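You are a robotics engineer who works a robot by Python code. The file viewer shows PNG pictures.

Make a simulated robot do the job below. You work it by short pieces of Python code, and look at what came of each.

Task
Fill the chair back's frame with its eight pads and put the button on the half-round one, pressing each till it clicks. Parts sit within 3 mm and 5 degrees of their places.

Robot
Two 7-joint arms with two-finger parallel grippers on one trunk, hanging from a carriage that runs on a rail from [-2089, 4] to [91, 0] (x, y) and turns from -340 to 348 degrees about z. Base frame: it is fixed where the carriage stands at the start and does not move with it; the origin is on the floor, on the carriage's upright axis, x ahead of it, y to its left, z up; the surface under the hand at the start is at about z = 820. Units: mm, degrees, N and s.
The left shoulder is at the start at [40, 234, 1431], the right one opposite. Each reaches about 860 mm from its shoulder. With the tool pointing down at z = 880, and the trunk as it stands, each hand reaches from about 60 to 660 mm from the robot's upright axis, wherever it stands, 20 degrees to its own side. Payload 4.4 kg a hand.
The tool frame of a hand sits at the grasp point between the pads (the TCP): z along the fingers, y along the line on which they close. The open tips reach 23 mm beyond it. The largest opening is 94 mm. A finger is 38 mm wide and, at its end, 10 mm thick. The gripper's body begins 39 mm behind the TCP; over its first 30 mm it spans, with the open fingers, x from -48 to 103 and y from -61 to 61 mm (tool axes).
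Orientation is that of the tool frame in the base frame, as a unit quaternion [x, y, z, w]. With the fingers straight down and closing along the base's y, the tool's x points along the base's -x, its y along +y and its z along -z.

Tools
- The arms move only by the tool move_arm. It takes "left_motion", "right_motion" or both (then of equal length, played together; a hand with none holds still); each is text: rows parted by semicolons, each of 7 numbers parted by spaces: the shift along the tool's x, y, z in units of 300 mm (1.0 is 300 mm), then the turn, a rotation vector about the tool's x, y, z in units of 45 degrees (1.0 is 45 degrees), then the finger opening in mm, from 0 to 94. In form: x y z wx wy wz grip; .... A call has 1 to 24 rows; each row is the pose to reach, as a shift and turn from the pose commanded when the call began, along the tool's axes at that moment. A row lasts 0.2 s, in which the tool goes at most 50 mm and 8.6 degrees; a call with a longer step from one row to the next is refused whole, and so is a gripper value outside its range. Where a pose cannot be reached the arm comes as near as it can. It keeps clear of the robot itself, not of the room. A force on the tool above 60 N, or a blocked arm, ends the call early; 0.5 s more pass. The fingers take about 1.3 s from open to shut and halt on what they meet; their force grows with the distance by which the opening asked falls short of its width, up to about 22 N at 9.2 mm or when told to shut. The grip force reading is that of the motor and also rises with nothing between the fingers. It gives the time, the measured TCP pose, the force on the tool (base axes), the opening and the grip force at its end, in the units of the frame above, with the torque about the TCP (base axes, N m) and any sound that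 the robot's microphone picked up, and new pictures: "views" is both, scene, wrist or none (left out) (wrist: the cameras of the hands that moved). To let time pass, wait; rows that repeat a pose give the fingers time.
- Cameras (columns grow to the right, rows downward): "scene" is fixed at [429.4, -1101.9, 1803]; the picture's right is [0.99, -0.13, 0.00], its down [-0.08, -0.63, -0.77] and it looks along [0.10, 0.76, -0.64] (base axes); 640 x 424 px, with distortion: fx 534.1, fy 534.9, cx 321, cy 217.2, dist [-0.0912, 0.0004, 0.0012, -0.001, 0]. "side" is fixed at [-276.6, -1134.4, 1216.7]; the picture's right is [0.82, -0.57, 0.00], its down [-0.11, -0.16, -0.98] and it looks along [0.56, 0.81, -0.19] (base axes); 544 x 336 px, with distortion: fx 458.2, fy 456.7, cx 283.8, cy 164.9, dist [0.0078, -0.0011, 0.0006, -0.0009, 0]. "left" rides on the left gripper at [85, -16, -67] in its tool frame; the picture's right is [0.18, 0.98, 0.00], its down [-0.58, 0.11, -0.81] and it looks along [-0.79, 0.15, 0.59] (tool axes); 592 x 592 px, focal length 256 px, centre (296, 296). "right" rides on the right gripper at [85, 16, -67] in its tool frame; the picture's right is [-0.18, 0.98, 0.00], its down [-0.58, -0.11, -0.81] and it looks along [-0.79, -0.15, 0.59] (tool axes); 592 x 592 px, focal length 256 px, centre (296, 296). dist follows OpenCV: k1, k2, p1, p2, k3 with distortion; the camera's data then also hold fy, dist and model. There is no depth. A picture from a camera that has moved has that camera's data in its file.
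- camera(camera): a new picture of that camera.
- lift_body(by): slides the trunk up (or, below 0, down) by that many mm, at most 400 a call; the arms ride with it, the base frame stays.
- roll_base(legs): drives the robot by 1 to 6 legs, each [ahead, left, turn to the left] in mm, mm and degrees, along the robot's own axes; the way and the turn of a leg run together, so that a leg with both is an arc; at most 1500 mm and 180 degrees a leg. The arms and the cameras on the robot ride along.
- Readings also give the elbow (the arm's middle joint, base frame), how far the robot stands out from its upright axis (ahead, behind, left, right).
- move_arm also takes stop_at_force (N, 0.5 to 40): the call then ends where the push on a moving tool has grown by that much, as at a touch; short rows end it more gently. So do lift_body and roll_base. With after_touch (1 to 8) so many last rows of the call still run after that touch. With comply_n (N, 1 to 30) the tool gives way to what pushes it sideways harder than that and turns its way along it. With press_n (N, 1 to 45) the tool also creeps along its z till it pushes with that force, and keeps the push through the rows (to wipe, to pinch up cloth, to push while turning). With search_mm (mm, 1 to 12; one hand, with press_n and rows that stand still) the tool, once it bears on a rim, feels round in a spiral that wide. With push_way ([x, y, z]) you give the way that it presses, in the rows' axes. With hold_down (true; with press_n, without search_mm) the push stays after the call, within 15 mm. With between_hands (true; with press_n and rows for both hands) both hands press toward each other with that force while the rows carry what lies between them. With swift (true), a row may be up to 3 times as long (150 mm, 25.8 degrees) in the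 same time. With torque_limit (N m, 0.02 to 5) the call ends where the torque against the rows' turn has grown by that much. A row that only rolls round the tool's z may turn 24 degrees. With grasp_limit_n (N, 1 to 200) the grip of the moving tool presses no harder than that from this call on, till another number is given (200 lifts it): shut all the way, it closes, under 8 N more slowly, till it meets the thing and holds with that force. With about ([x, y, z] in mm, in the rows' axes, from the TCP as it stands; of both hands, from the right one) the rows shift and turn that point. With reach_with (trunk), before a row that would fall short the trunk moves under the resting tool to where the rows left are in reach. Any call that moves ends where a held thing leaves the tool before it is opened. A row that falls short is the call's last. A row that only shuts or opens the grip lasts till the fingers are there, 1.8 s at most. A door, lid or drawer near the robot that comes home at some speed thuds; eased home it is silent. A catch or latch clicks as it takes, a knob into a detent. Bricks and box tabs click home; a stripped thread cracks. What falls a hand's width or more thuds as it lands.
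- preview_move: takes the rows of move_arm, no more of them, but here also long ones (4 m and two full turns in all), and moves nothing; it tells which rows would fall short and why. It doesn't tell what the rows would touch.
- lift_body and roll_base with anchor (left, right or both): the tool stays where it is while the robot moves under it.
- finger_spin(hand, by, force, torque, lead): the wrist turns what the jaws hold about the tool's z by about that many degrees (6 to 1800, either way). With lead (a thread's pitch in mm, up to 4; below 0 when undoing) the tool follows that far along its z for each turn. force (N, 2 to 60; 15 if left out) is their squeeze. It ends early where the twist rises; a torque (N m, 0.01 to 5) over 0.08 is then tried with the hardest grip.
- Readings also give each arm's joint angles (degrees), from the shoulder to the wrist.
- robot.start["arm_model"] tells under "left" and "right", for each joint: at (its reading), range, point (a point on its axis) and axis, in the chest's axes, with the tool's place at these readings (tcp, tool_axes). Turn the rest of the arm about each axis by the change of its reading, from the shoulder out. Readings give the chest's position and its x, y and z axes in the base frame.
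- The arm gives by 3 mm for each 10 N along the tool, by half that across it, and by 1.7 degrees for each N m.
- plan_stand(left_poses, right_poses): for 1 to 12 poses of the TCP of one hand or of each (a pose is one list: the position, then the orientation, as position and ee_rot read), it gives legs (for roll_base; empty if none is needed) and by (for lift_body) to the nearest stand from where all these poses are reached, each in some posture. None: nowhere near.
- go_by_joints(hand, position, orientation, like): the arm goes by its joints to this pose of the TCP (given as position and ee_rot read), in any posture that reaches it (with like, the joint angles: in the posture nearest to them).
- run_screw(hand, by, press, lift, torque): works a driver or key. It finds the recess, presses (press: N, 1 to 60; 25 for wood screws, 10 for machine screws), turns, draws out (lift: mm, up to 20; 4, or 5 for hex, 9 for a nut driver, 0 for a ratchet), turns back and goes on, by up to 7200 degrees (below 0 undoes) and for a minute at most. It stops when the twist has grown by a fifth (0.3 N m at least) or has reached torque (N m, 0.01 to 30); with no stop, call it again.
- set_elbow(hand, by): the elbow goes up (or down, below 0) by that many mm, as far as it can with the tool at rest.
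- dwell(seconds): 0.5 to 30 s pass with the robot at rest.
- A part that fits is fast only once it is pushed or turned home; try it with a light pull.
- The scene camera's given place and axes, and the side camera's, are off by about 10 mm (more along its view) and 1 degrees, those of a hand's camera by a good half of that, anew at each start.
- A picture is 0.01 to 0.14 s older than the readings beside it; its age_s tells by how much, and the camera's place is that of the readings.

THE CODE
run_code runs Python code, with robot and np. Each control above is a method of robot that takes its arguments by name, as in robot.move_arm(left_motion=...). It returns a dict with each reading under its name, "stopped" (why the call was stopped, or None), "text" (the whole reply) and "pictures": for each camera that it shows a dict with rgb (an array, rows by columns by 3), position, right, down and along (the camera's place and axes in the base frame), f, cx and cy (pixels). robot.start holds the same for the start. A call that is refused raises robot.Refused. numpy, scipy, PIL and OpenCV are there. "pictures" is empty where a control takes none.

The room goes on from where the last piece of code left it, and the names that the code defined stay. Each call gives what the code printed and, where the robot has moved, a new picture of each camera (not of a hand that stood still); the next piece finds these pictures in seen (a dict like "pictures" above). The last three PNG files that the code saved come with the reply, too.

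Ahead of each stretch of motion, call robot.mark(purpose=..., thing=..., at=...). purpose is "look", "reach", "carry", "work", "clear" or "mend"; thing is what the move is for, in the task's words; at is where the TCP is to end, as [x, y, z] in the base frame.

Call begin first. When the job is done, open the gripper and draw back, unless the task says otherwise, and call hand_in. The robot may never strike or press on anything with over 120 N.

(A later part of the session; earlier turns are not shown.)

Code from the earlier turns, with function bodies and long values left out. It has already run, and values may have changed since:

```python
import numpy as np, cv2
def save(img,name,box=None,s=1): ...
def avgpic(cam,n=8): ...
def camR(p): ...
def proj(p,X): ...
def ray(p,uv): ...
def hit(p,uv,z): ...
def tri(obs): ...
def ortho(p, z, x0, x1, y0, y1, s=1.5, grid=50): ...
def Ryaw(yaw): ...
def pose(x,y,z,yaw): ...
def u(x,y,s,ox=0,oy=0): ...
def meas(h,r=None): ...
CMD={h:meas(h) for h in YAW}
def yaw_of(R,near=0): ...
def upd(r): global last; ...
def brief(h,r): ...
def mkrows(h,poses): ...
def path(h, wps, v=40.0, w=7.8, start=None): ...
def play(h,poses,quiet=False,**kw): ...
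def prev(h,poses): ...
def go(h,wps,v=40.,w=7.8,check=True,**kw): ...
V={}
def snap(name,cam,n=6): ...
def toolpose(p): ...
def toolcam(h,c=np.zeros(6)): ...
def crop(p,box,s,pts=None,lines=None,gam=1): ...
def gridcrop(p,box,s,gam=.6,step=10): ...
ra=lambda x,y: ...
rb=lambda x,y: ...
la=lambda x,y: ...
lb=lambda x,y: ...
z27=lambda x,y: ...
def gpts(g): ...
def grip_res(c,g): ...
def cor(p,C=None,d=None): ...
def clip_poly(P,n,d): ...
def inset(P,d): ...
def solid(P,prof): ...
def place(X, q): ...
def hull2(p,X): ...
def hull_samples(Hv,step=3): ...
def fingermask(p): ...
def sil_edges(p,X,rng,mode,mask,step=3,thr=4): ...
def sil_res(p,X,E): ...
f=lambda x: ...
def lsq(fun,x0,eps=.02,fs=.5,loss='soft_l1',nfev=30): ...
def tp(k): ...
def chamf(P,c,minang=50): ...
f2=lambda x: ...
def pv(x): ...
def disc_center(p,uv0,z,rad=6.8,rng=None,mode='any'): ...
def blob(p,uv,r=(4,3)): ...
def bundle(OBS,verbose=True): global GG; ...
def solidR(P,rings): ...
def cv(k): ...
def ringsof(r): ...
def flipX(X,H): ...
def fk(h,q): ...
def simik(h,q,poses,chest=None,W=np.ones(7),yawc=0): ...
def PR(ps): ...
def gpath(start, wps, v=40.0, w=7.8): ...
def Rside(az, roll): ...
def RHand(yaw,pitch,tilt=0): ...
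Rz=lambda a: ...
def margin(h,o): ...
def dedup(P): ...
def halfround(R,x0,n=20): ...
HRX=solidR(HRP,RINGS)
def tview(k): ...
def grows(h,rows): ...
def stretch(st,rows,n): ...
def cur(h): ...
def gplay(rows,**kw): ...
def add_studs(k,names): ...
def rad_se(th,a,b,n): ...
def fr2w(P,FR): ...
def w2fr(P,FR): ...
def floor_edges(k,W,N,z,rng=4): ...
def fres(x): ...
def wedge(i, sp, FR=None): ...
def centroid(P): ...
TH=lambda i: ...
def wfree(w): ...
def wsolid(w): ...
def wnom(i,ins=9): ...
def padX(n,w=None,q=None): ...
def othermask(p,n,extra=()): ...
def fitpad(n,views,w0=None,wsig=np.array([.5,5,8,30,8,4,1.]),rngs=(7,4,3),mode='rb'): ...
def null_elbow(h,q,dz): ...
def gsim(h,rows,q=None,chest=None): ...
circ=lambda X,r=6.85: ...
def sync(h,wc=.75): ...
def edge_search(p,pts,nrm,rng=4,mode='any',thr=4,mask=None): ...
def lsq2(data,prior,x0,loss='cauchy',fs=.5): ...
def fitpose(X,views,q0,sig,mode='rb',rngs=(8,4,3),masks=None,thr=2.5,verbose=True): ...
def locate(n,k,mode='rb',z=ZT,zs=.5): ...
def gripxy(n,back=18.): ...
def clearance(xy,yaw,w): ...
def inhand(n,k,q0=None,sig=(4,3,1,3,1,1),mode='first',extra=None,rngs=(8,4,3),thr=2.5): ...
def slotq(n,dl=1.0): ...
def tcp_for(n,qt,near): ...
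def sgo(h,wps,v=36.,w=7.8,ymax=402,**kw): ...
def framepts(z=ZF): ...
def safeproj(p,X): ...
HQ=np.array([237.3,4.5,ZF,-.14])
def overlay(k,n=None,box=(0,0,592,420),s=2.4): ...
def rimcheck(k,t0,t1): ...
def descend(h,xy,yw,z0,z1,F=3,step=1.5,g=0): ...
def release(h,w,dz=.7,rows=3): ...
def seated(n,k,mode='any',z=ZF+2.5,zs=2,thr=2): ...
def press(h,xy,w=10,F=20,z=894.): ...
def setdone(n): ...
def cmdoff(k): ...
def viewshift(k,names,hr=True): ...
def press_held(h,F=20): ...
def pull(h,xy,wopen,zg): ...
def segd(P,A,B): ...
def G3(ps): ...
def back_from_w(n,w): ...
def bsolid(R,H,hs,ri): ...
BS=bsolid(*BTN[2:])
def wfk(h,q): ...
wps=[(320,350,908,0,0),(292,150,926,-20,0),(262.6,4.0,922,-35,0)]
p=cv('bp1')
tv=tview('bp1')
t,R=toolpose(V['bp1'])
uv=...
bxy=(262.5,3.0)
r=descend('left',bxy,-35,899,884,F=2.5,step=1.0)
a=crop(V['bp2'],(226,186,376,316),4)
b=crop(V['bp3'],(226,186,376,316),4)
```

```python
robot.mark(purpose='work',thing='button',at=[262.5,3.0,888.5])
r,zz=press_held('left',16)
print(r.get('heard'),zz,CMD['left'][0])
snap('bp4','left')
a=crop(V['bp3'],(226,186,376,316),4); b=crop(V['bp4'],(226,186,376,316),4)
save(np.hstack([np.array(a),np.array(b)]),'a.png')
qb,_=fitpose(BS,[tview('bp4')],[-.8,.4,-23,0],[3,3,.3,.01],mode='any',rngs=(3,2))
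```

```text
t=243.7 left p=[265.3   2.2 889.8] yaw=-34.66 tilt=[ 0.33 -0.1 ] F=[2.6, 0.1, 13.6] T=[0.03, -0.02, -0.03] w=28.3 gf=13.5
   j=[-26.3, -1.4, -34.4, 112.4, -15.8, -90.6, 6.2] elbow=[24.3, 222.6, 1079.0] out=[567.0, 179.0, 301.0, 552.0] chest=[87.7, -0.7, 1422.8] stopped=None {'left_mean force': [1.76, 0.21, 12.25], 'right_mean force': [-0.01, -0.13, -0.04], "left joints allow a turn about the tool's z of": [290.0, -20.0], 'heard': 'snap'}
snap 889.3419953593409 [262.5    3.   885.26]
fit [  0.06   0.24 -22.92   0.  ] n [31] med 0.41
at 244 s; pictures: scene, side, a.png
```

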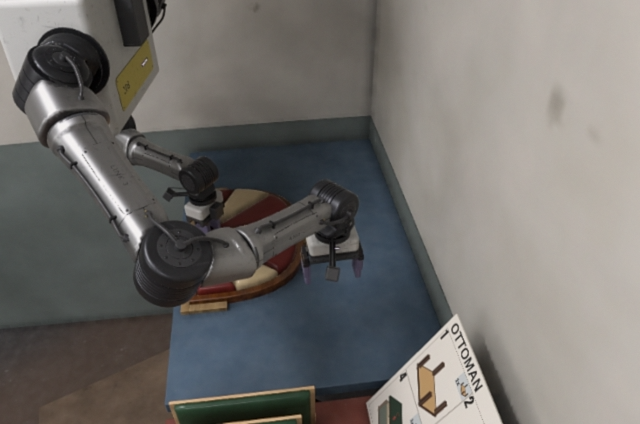

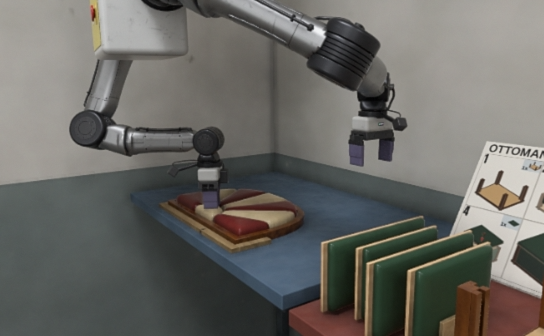

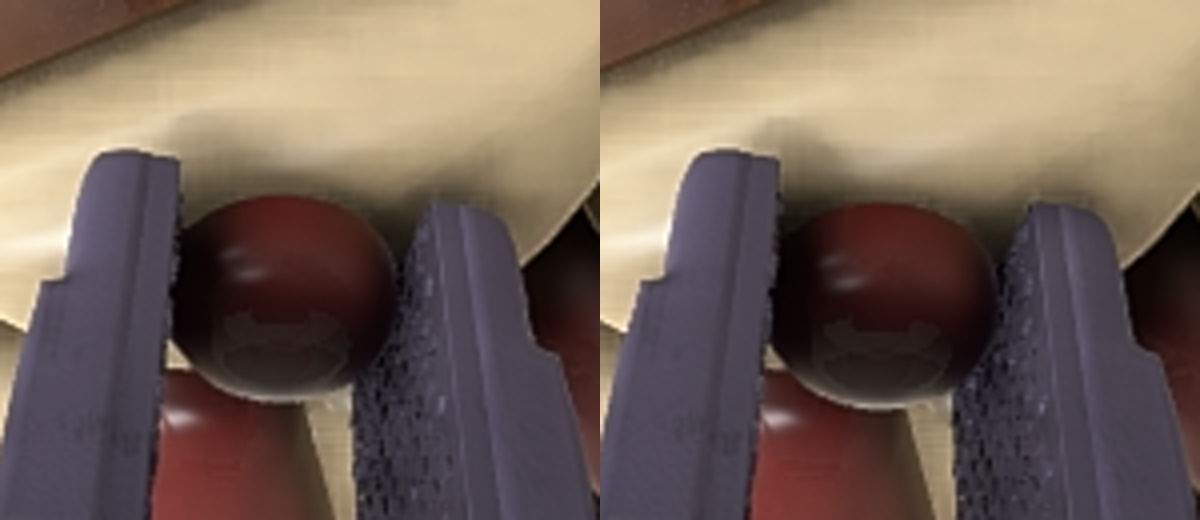

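```python
robot.mark(purpose='work',thing='button',at=[262.5,3.0,891.0])
r=play('left',[(*bxy,z,-35,0) for z in (888,890,891.0,891.0,891.0)])
print(r['text'])
snap('bp5','left')
a=crop(V['bp4'],(226,186,376,316),4); b=crop(V['bp5'],(226,186,376,316),4)
save(np.hstack([np.array(a),np.array(b)]),'a.png')
for end in [(380,130,1010,-10,60),(400,200,1010,0,60),(330,120,1010,-20,60),(420,60,1020,-15,60)]:
    ps=path('left',[(263,3,915,-35,50),end],36,7.8)
    o=gsim('left',PR(ps))
```

```text
t=244.8 left p=[265.3   2.1 889.8] yaw=-34.66 tilt=[0.36 0.01] F=[3.9, -0.5, -1.2] T=[-0.03, -0.08, -0.03] w=28.0 gf=12.6
   j=[-26.3, -1.4, -34.4, 112.4, -15.9, -90.7, 6.2] elbow=[19.8, 220.0, 1076.3] out=[567.0, 179.0, 301.0, 552.0] chest=[87.5, -0.7, 1422.7] stopped=None {'left_mean force': [3.45, -1.15, -0.79], 'right_mean force': [-0.29, 0.29, 0.11], "left joints allow a turn about the tool's z of": [290.0, -20.0]}
time_s: 244.8
left_position: [265.3, 2.1, 889.8]
left_ee_rot: [0.298, 0.955, 0.001, 0.003]
left_wrist_force: [3.9, -0.5, -1.2]
left_mean force: [3.45, -1.15, -0.79]
left_ft_torque: [-0.03, -0.08, -0.03]
left_grip_width: 28.0
left_grip_force: 12.6
left_joint angles: [-26.3, -1.4, -34.4, 112.4, -15.9, -90.7, 6.2]
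left_elbow: [19.8, 220.0, 1076.3]
right_position: [541.9, -330.8, 1032.0]
right_ee_rot: [0.722, -0.692, -0.003, -0.002]
right_wrist_force: [1.1, 0.2, 0.9]
right_mean force: [-0.29, 0.29, 0.11]
right_ft_torque: [0.0, 0.01, -0.01]
right_grip_width: 91.7
right_grip_force: 0.0
right_joint angles: [52.9, 44.2, -74.3, 95.6, 63.4, -81.5, -52.7]
right_elbow: [276.5, -513.9, 1253.9]
left joints allow a turn about the tool's z of: [290.0, -20.0]
trunk travel left (down, up): [-560.0, 210.0]
robot x, y, heading: [87.2, 0.0, -9.8]
stands out: [567.0, 179.0, 301.0, 552.0]
chest position: [87.5, -0.7, 1422.7]
chest axes: [[0.985, -0.1725, 0.0005], [0.1725, 0.985, 0.0], [-0.0005, 0.0001, 1.0]]
left 9 end [ -18.  -10.   -5.  133.  -12. -115.   -4.   75.  171. 1062.    0.    0.] margin [ 39.  13. 112.  11. 147.   0. 167.] elbow y 171.0 221.0 min z 1061.0 err 0.0
left 10 end [ -13.  -15.   13.  132.  -12. -115.  -12.   97.  143. 1062.    0.    0.] margin [ 39.   8. 112.   9. 147.   0. 160.] elbow y 143.0 226.0 min z 1062.0 err 0.1
left 8 end [ -24.    0.  -16.  137.   -7. -114.    2.   43.  239. 1068.    0.    0.] margin [ 39.  21. 112.   7. 147.   1. 167.] elbow y 219.0 239.0 min z 1068.0 err 0.0
left 9 end [ -10.  -19.   -9.  124.  -23. -115.   -9.  115.  102. 1071.    0.    0.] margin [ 39.   4. 112.  16. 141.   0. 163.] elbow y 102.0 221.0 min z 1061.0 err 0.1
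at 245 s; pictures: scene, side, a.png
```

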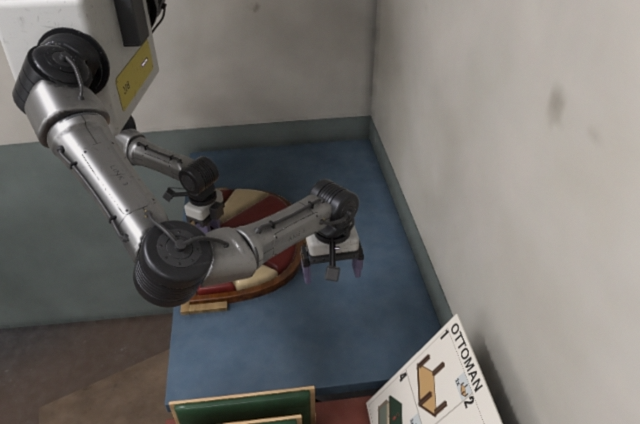

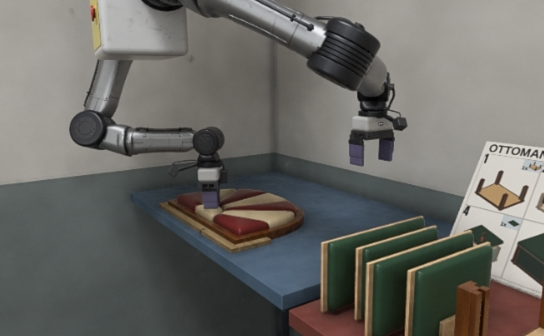

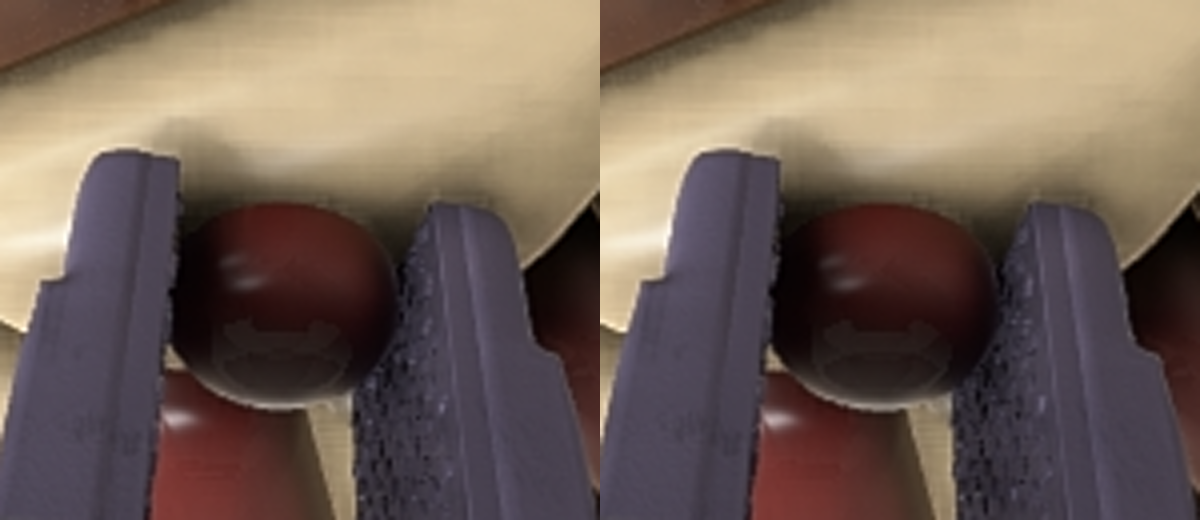

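```python
r=play('left',[(262.8,2.9,892.2,-35,0)]*3)
print(r.get('heard'), r.get('left_mean force'))
for end in [(380,130,965,-10,60),(400,200,965,0,60),(330,120,965,-20,60),(340,200,965,-10,60),(330,260,960,0,60),(300,60,960,-30,60),(360,300,965,10,60)]:
    ps=path('left',[(263,3,915,-35,50),end],36,7.8)
    o=gsim('left',PR(ps))
```

```text
t=245.5 left p=[265.3   2.1 889.8] yaw=-34.66 tilt=[0.36 0.01] F=[4.5, -1.6, -3.3] T=[-0.05, -0.08, 0.0] w=28.0 gf=13.6
   j=[-26.3, -1.4, -34.4, 112.4, -15.9, -90.7, 6.2] elbow=[19.8, 220.0, 1076.3] out=[567.0, 179.0, 301.0, 552.0] chest=[87.5, -0.7, 1422.7] stopped=None {'left_mean force': [4.01, -1.18, -3.55], 'right_mean force': [0.25, -0.11, 0.25], "left joints allow a turn about the tool's z of": [290.0, -20.0]}
None [4.01, -1.18, -3.55]
left 8 end [ -19.   -1.   -9.  126.   -4. -108.    7.   75.  226. 1058.    0.    0.] margin [ 39.  21. 112.  17. 148.   7. 165.] elbow y 219.0 226.0 min z 1058.0 err 0.0
left 10 end [ -18.    1.    2.  126.    2. -108.    9.   84.  248. 1057.    0.    0.] margin [ 39.  21. 112.  15. 148.   7. 163.] elbow y 220.0 248.0 min z 1057.0 err 0.0
left 7 end [ -25.    2.  -16.  130.   -5. -105.    4.   36.  252. 1072.    0.    0.] margin [ 39.  21. 112.  14. 148.  10. 167.] elbow y 221.0 252.0 min z 1072.0 err 0.0
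left 9 end [ -28.    6.   -2.  132.    4. -104.    6.   28.  285. 1079.    0.    0.] margin [ 37.  21. 112.  11. 148.  11. 166.] elbow y 221.0 285.0 min z 1077.0 err 0.0
left 10 end [ -32.    8.    8.  132.   11. -101.    9.    8.  307. 1093.    0.    0.] margin [ 33.  21. 112.  10. 148.  14. 163.] elbow y 221.0 307.0 min z 1077.0 err 0.0
left 5 end [ -26.    1.  -27.  128.  -11. -104.    2.   30.  237. 1073.    0.    0.] margin [ 39.  21. 112.  16. 148.  11. 167.] elbow y 221.0 237.0 min z 1073.0 err 0.0
left 12 end [ -27.    7.   16.  129.   14. -104.   11.   37.  301. 1079.    0.    0.] margin [ 35.  21. 112.  11. 148.  11. 161.] elbow y 221.0 301.0 min z 1077.0 err 0.0
at 246 s; pictures: scene, side
```

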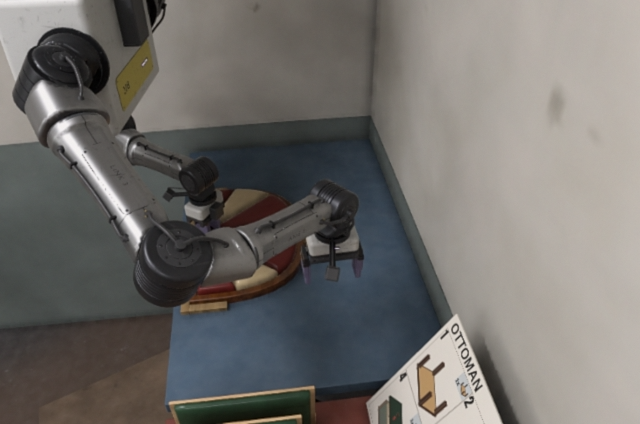

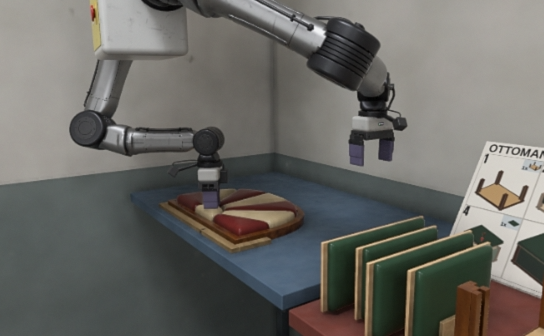

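```python
robot.mark(purpose='clear',thing='button',at=[264,3,1045])
r=play('left',[(263.3,2.8,891.8,-35,56)]*3+[(263.5,2.8,900,-35,70),(263.8,2.8,915,-35,80)],grasp_limit_n=200)
print(r.get('heard'))
r=robot.lift_body(by=130); upd(r); print(r['text'])
snap('fin_l','left'); snap('fin_r','right'); snap('fin_sc','scene'); snap('fin_sd','side')
save(crop(V['fin_l'],(60,40,560,400),2.4),'a.png')
save(crop(V['fin_sd'],(150,170,320,260),7),'b.png')
save(crop(V['fin_r'],(0,0,592,592),2),'c.png')
```

```text
t=248.4 left p=[263.2   3.5 913.2] yaw=-34.80 tilt=[-0.11  0.03] F=[0.5, -0.2, -0.1] T=[0.03, -0.02, -0.01] w=79.9 gf=0.0
   j=[-26.6, -1.8, -35.1, 116.6, -16.3, -95.1, 5.1] elbow=[21.9, 218.9, 1078.6] out=[567.0, 182.0, 300.0, 552.0] chest=[86.5, -0.4, 1422.8] stopped=None {"left joints allow a turn about the tool's z of": [290.0, -20.0]}
None
time_s: 250.5
left_position: [264.5, 2.0, 1043.4]
left_ee_rot: [0.299, 0.954, 0.0, -0.001]
left_wrist_force: [-0.1, 0.6, 0.5]
left_ft_torque: [0.0, 0.02, -0.01]
left_grip_width: 79.9
left_grip_force: 0.0
left_joint angles: [-26.5, -1.8, -35.1, 116.5, -16.3, -95.1, 5.2]
left_elbow: [21.4, 220.6, 1209.1]
right_position: [541.1, -330.3, 1159.6]
right_ee_rot: [0.722, -0.692, -0.003, -0.002]
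right_wrist_force: [0.8, -0.3, 0.6]
right_ft_torque: [0.01, -0.03, -0.03]
right_grip_width: 91.7
right_grip_force: 0.1
right_joint angles: [52.9, 44.2, -74.5, 95.4, 63.3, -81.3, -52.7]
right_elbow: [279.4, -514.0, 1385.3]
trunk travel left (down, up): [-690.0, 80.0]
robot x, y, heading: [87.2, 0.0, -9.8]
stands out: [566.0, 181.0, 300.0, 552.0]
chest position: [86.8, 0.3, 1552.3]
chest axes: [[0.985, -0.1725, 0.0], [0.1725, 0.985, 0.0], [0.0, 0.0, 1.0]]
at 251 s; pictures: scene, right, left, side, a.png, b.png, c.png
```

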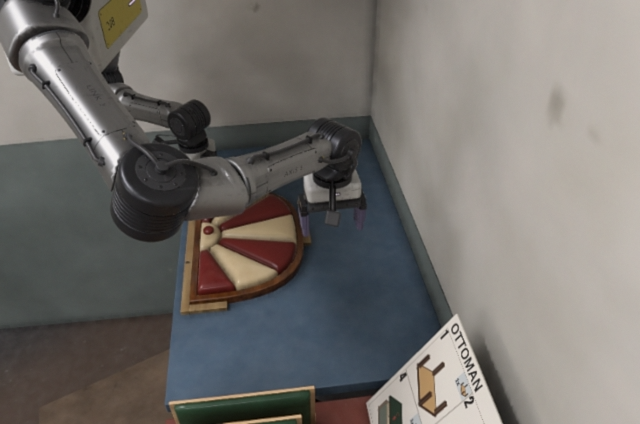

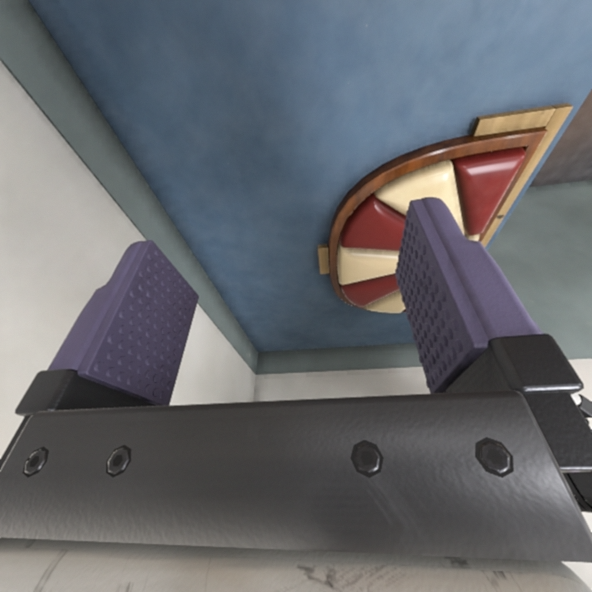

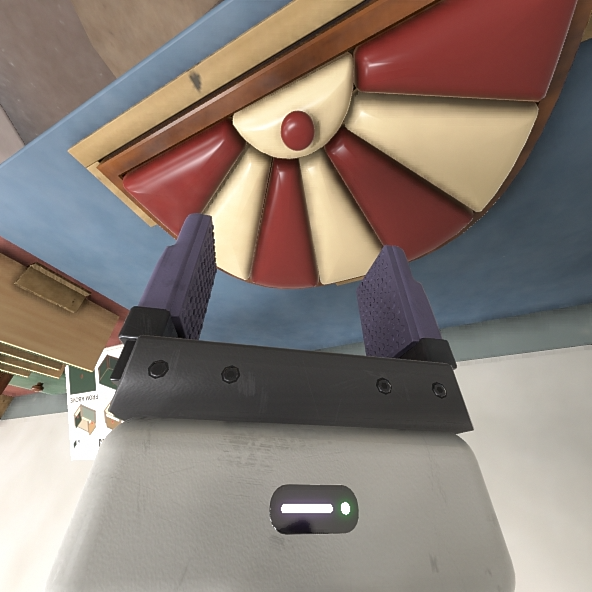

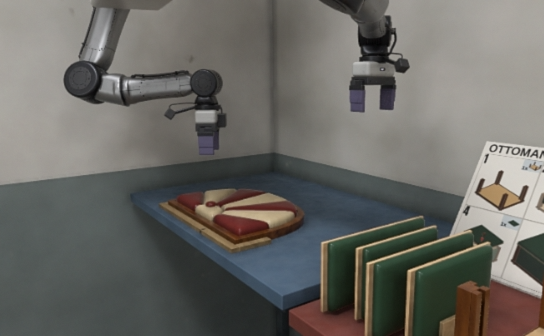

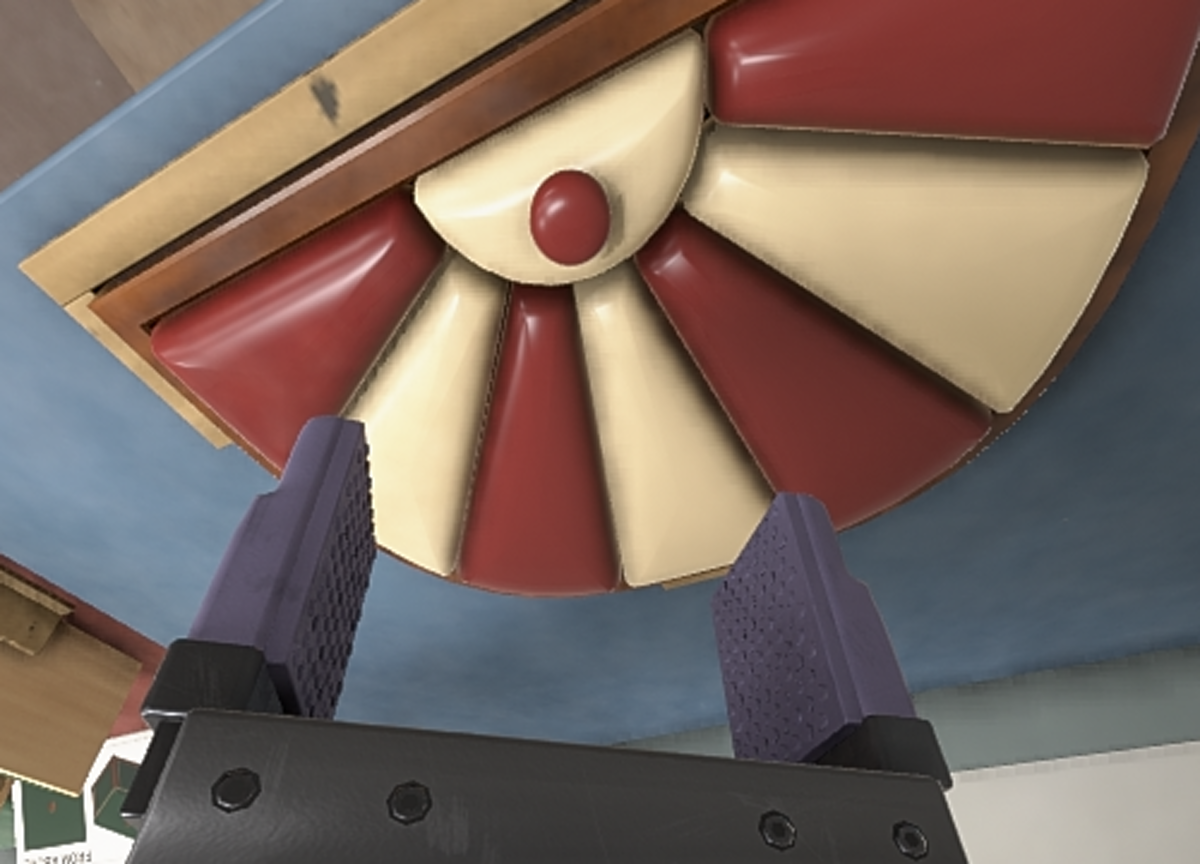

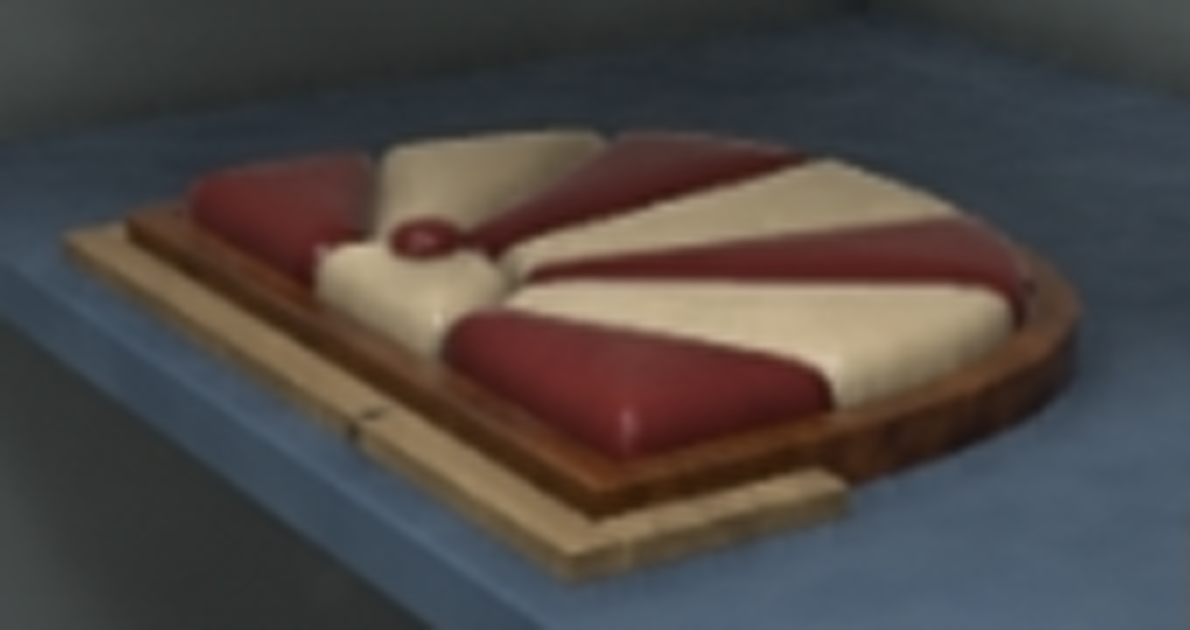

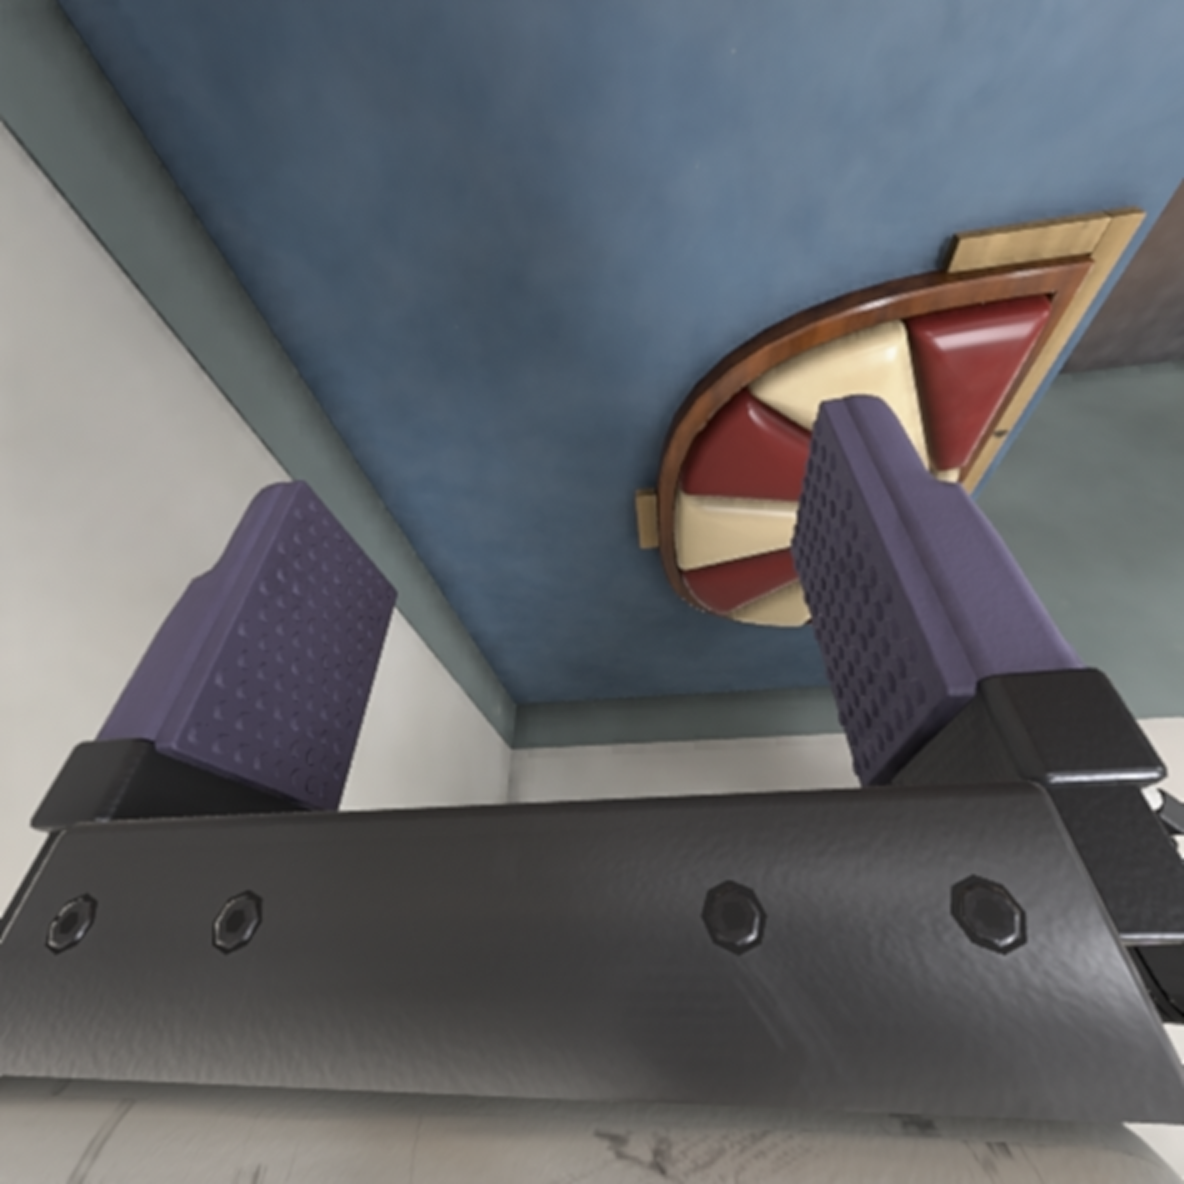

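```python
p=cv('fin_l')
qb,_=fitpose(BS,[p],[263.5,3,866.7,0],[4,4,.3,.01],mode='any',rngs=(4,3,2))
try:
    qh,_=fitpose(HRX,[p],HQ,[3,3,.3,2],mode='any',rngs=(3,2))
    print('button - half-round',qb[:2]-qh[:2],'expected',np.array([262.1,4.5])-HQ[:2])
except Exception as e: print(e)
a=np.hstack([V['sc0']['rgb'],V['fin_sc']['rgb']]).astype(np.uint8); save(a,'a.png')
b=np.hstack([V['sd0']['rgb'],V['fin_sd']['rgb']]).astype(np.uint8); save(b,'b.png')
```

```text
fit [264.35   2.52 866.64  -0.  ] n [40] med 0.4
fit [239.18   3.26 832.7    0.41] n [114] med 0.24
button - half-round [25.17 -0.75] expected [24.8  0. ]
at 251 s; pictures: a.png, b.png
```

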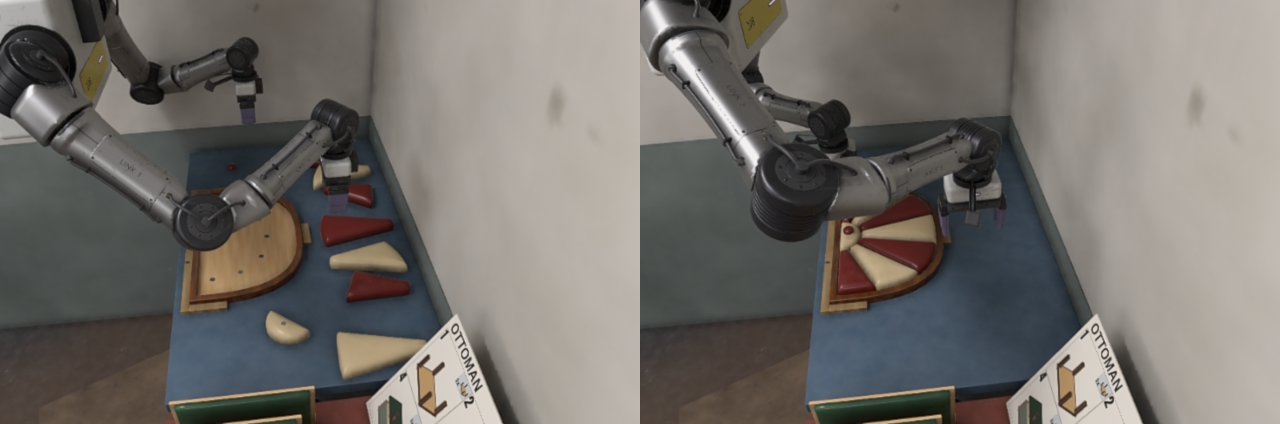

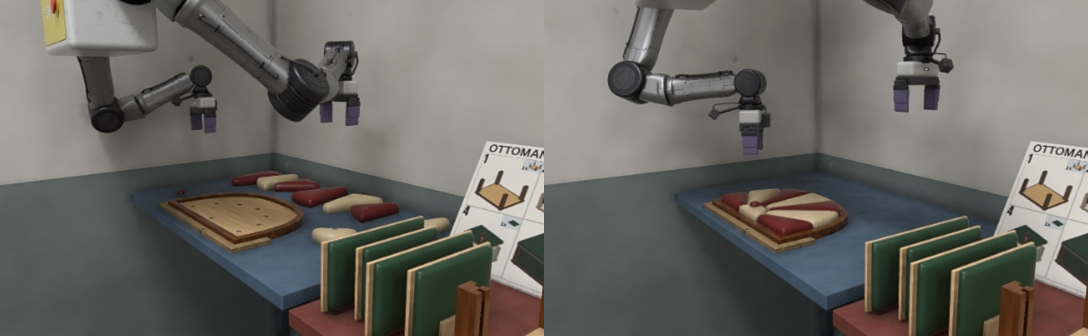

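Request:
hand_in()

```text
Handed in.
```

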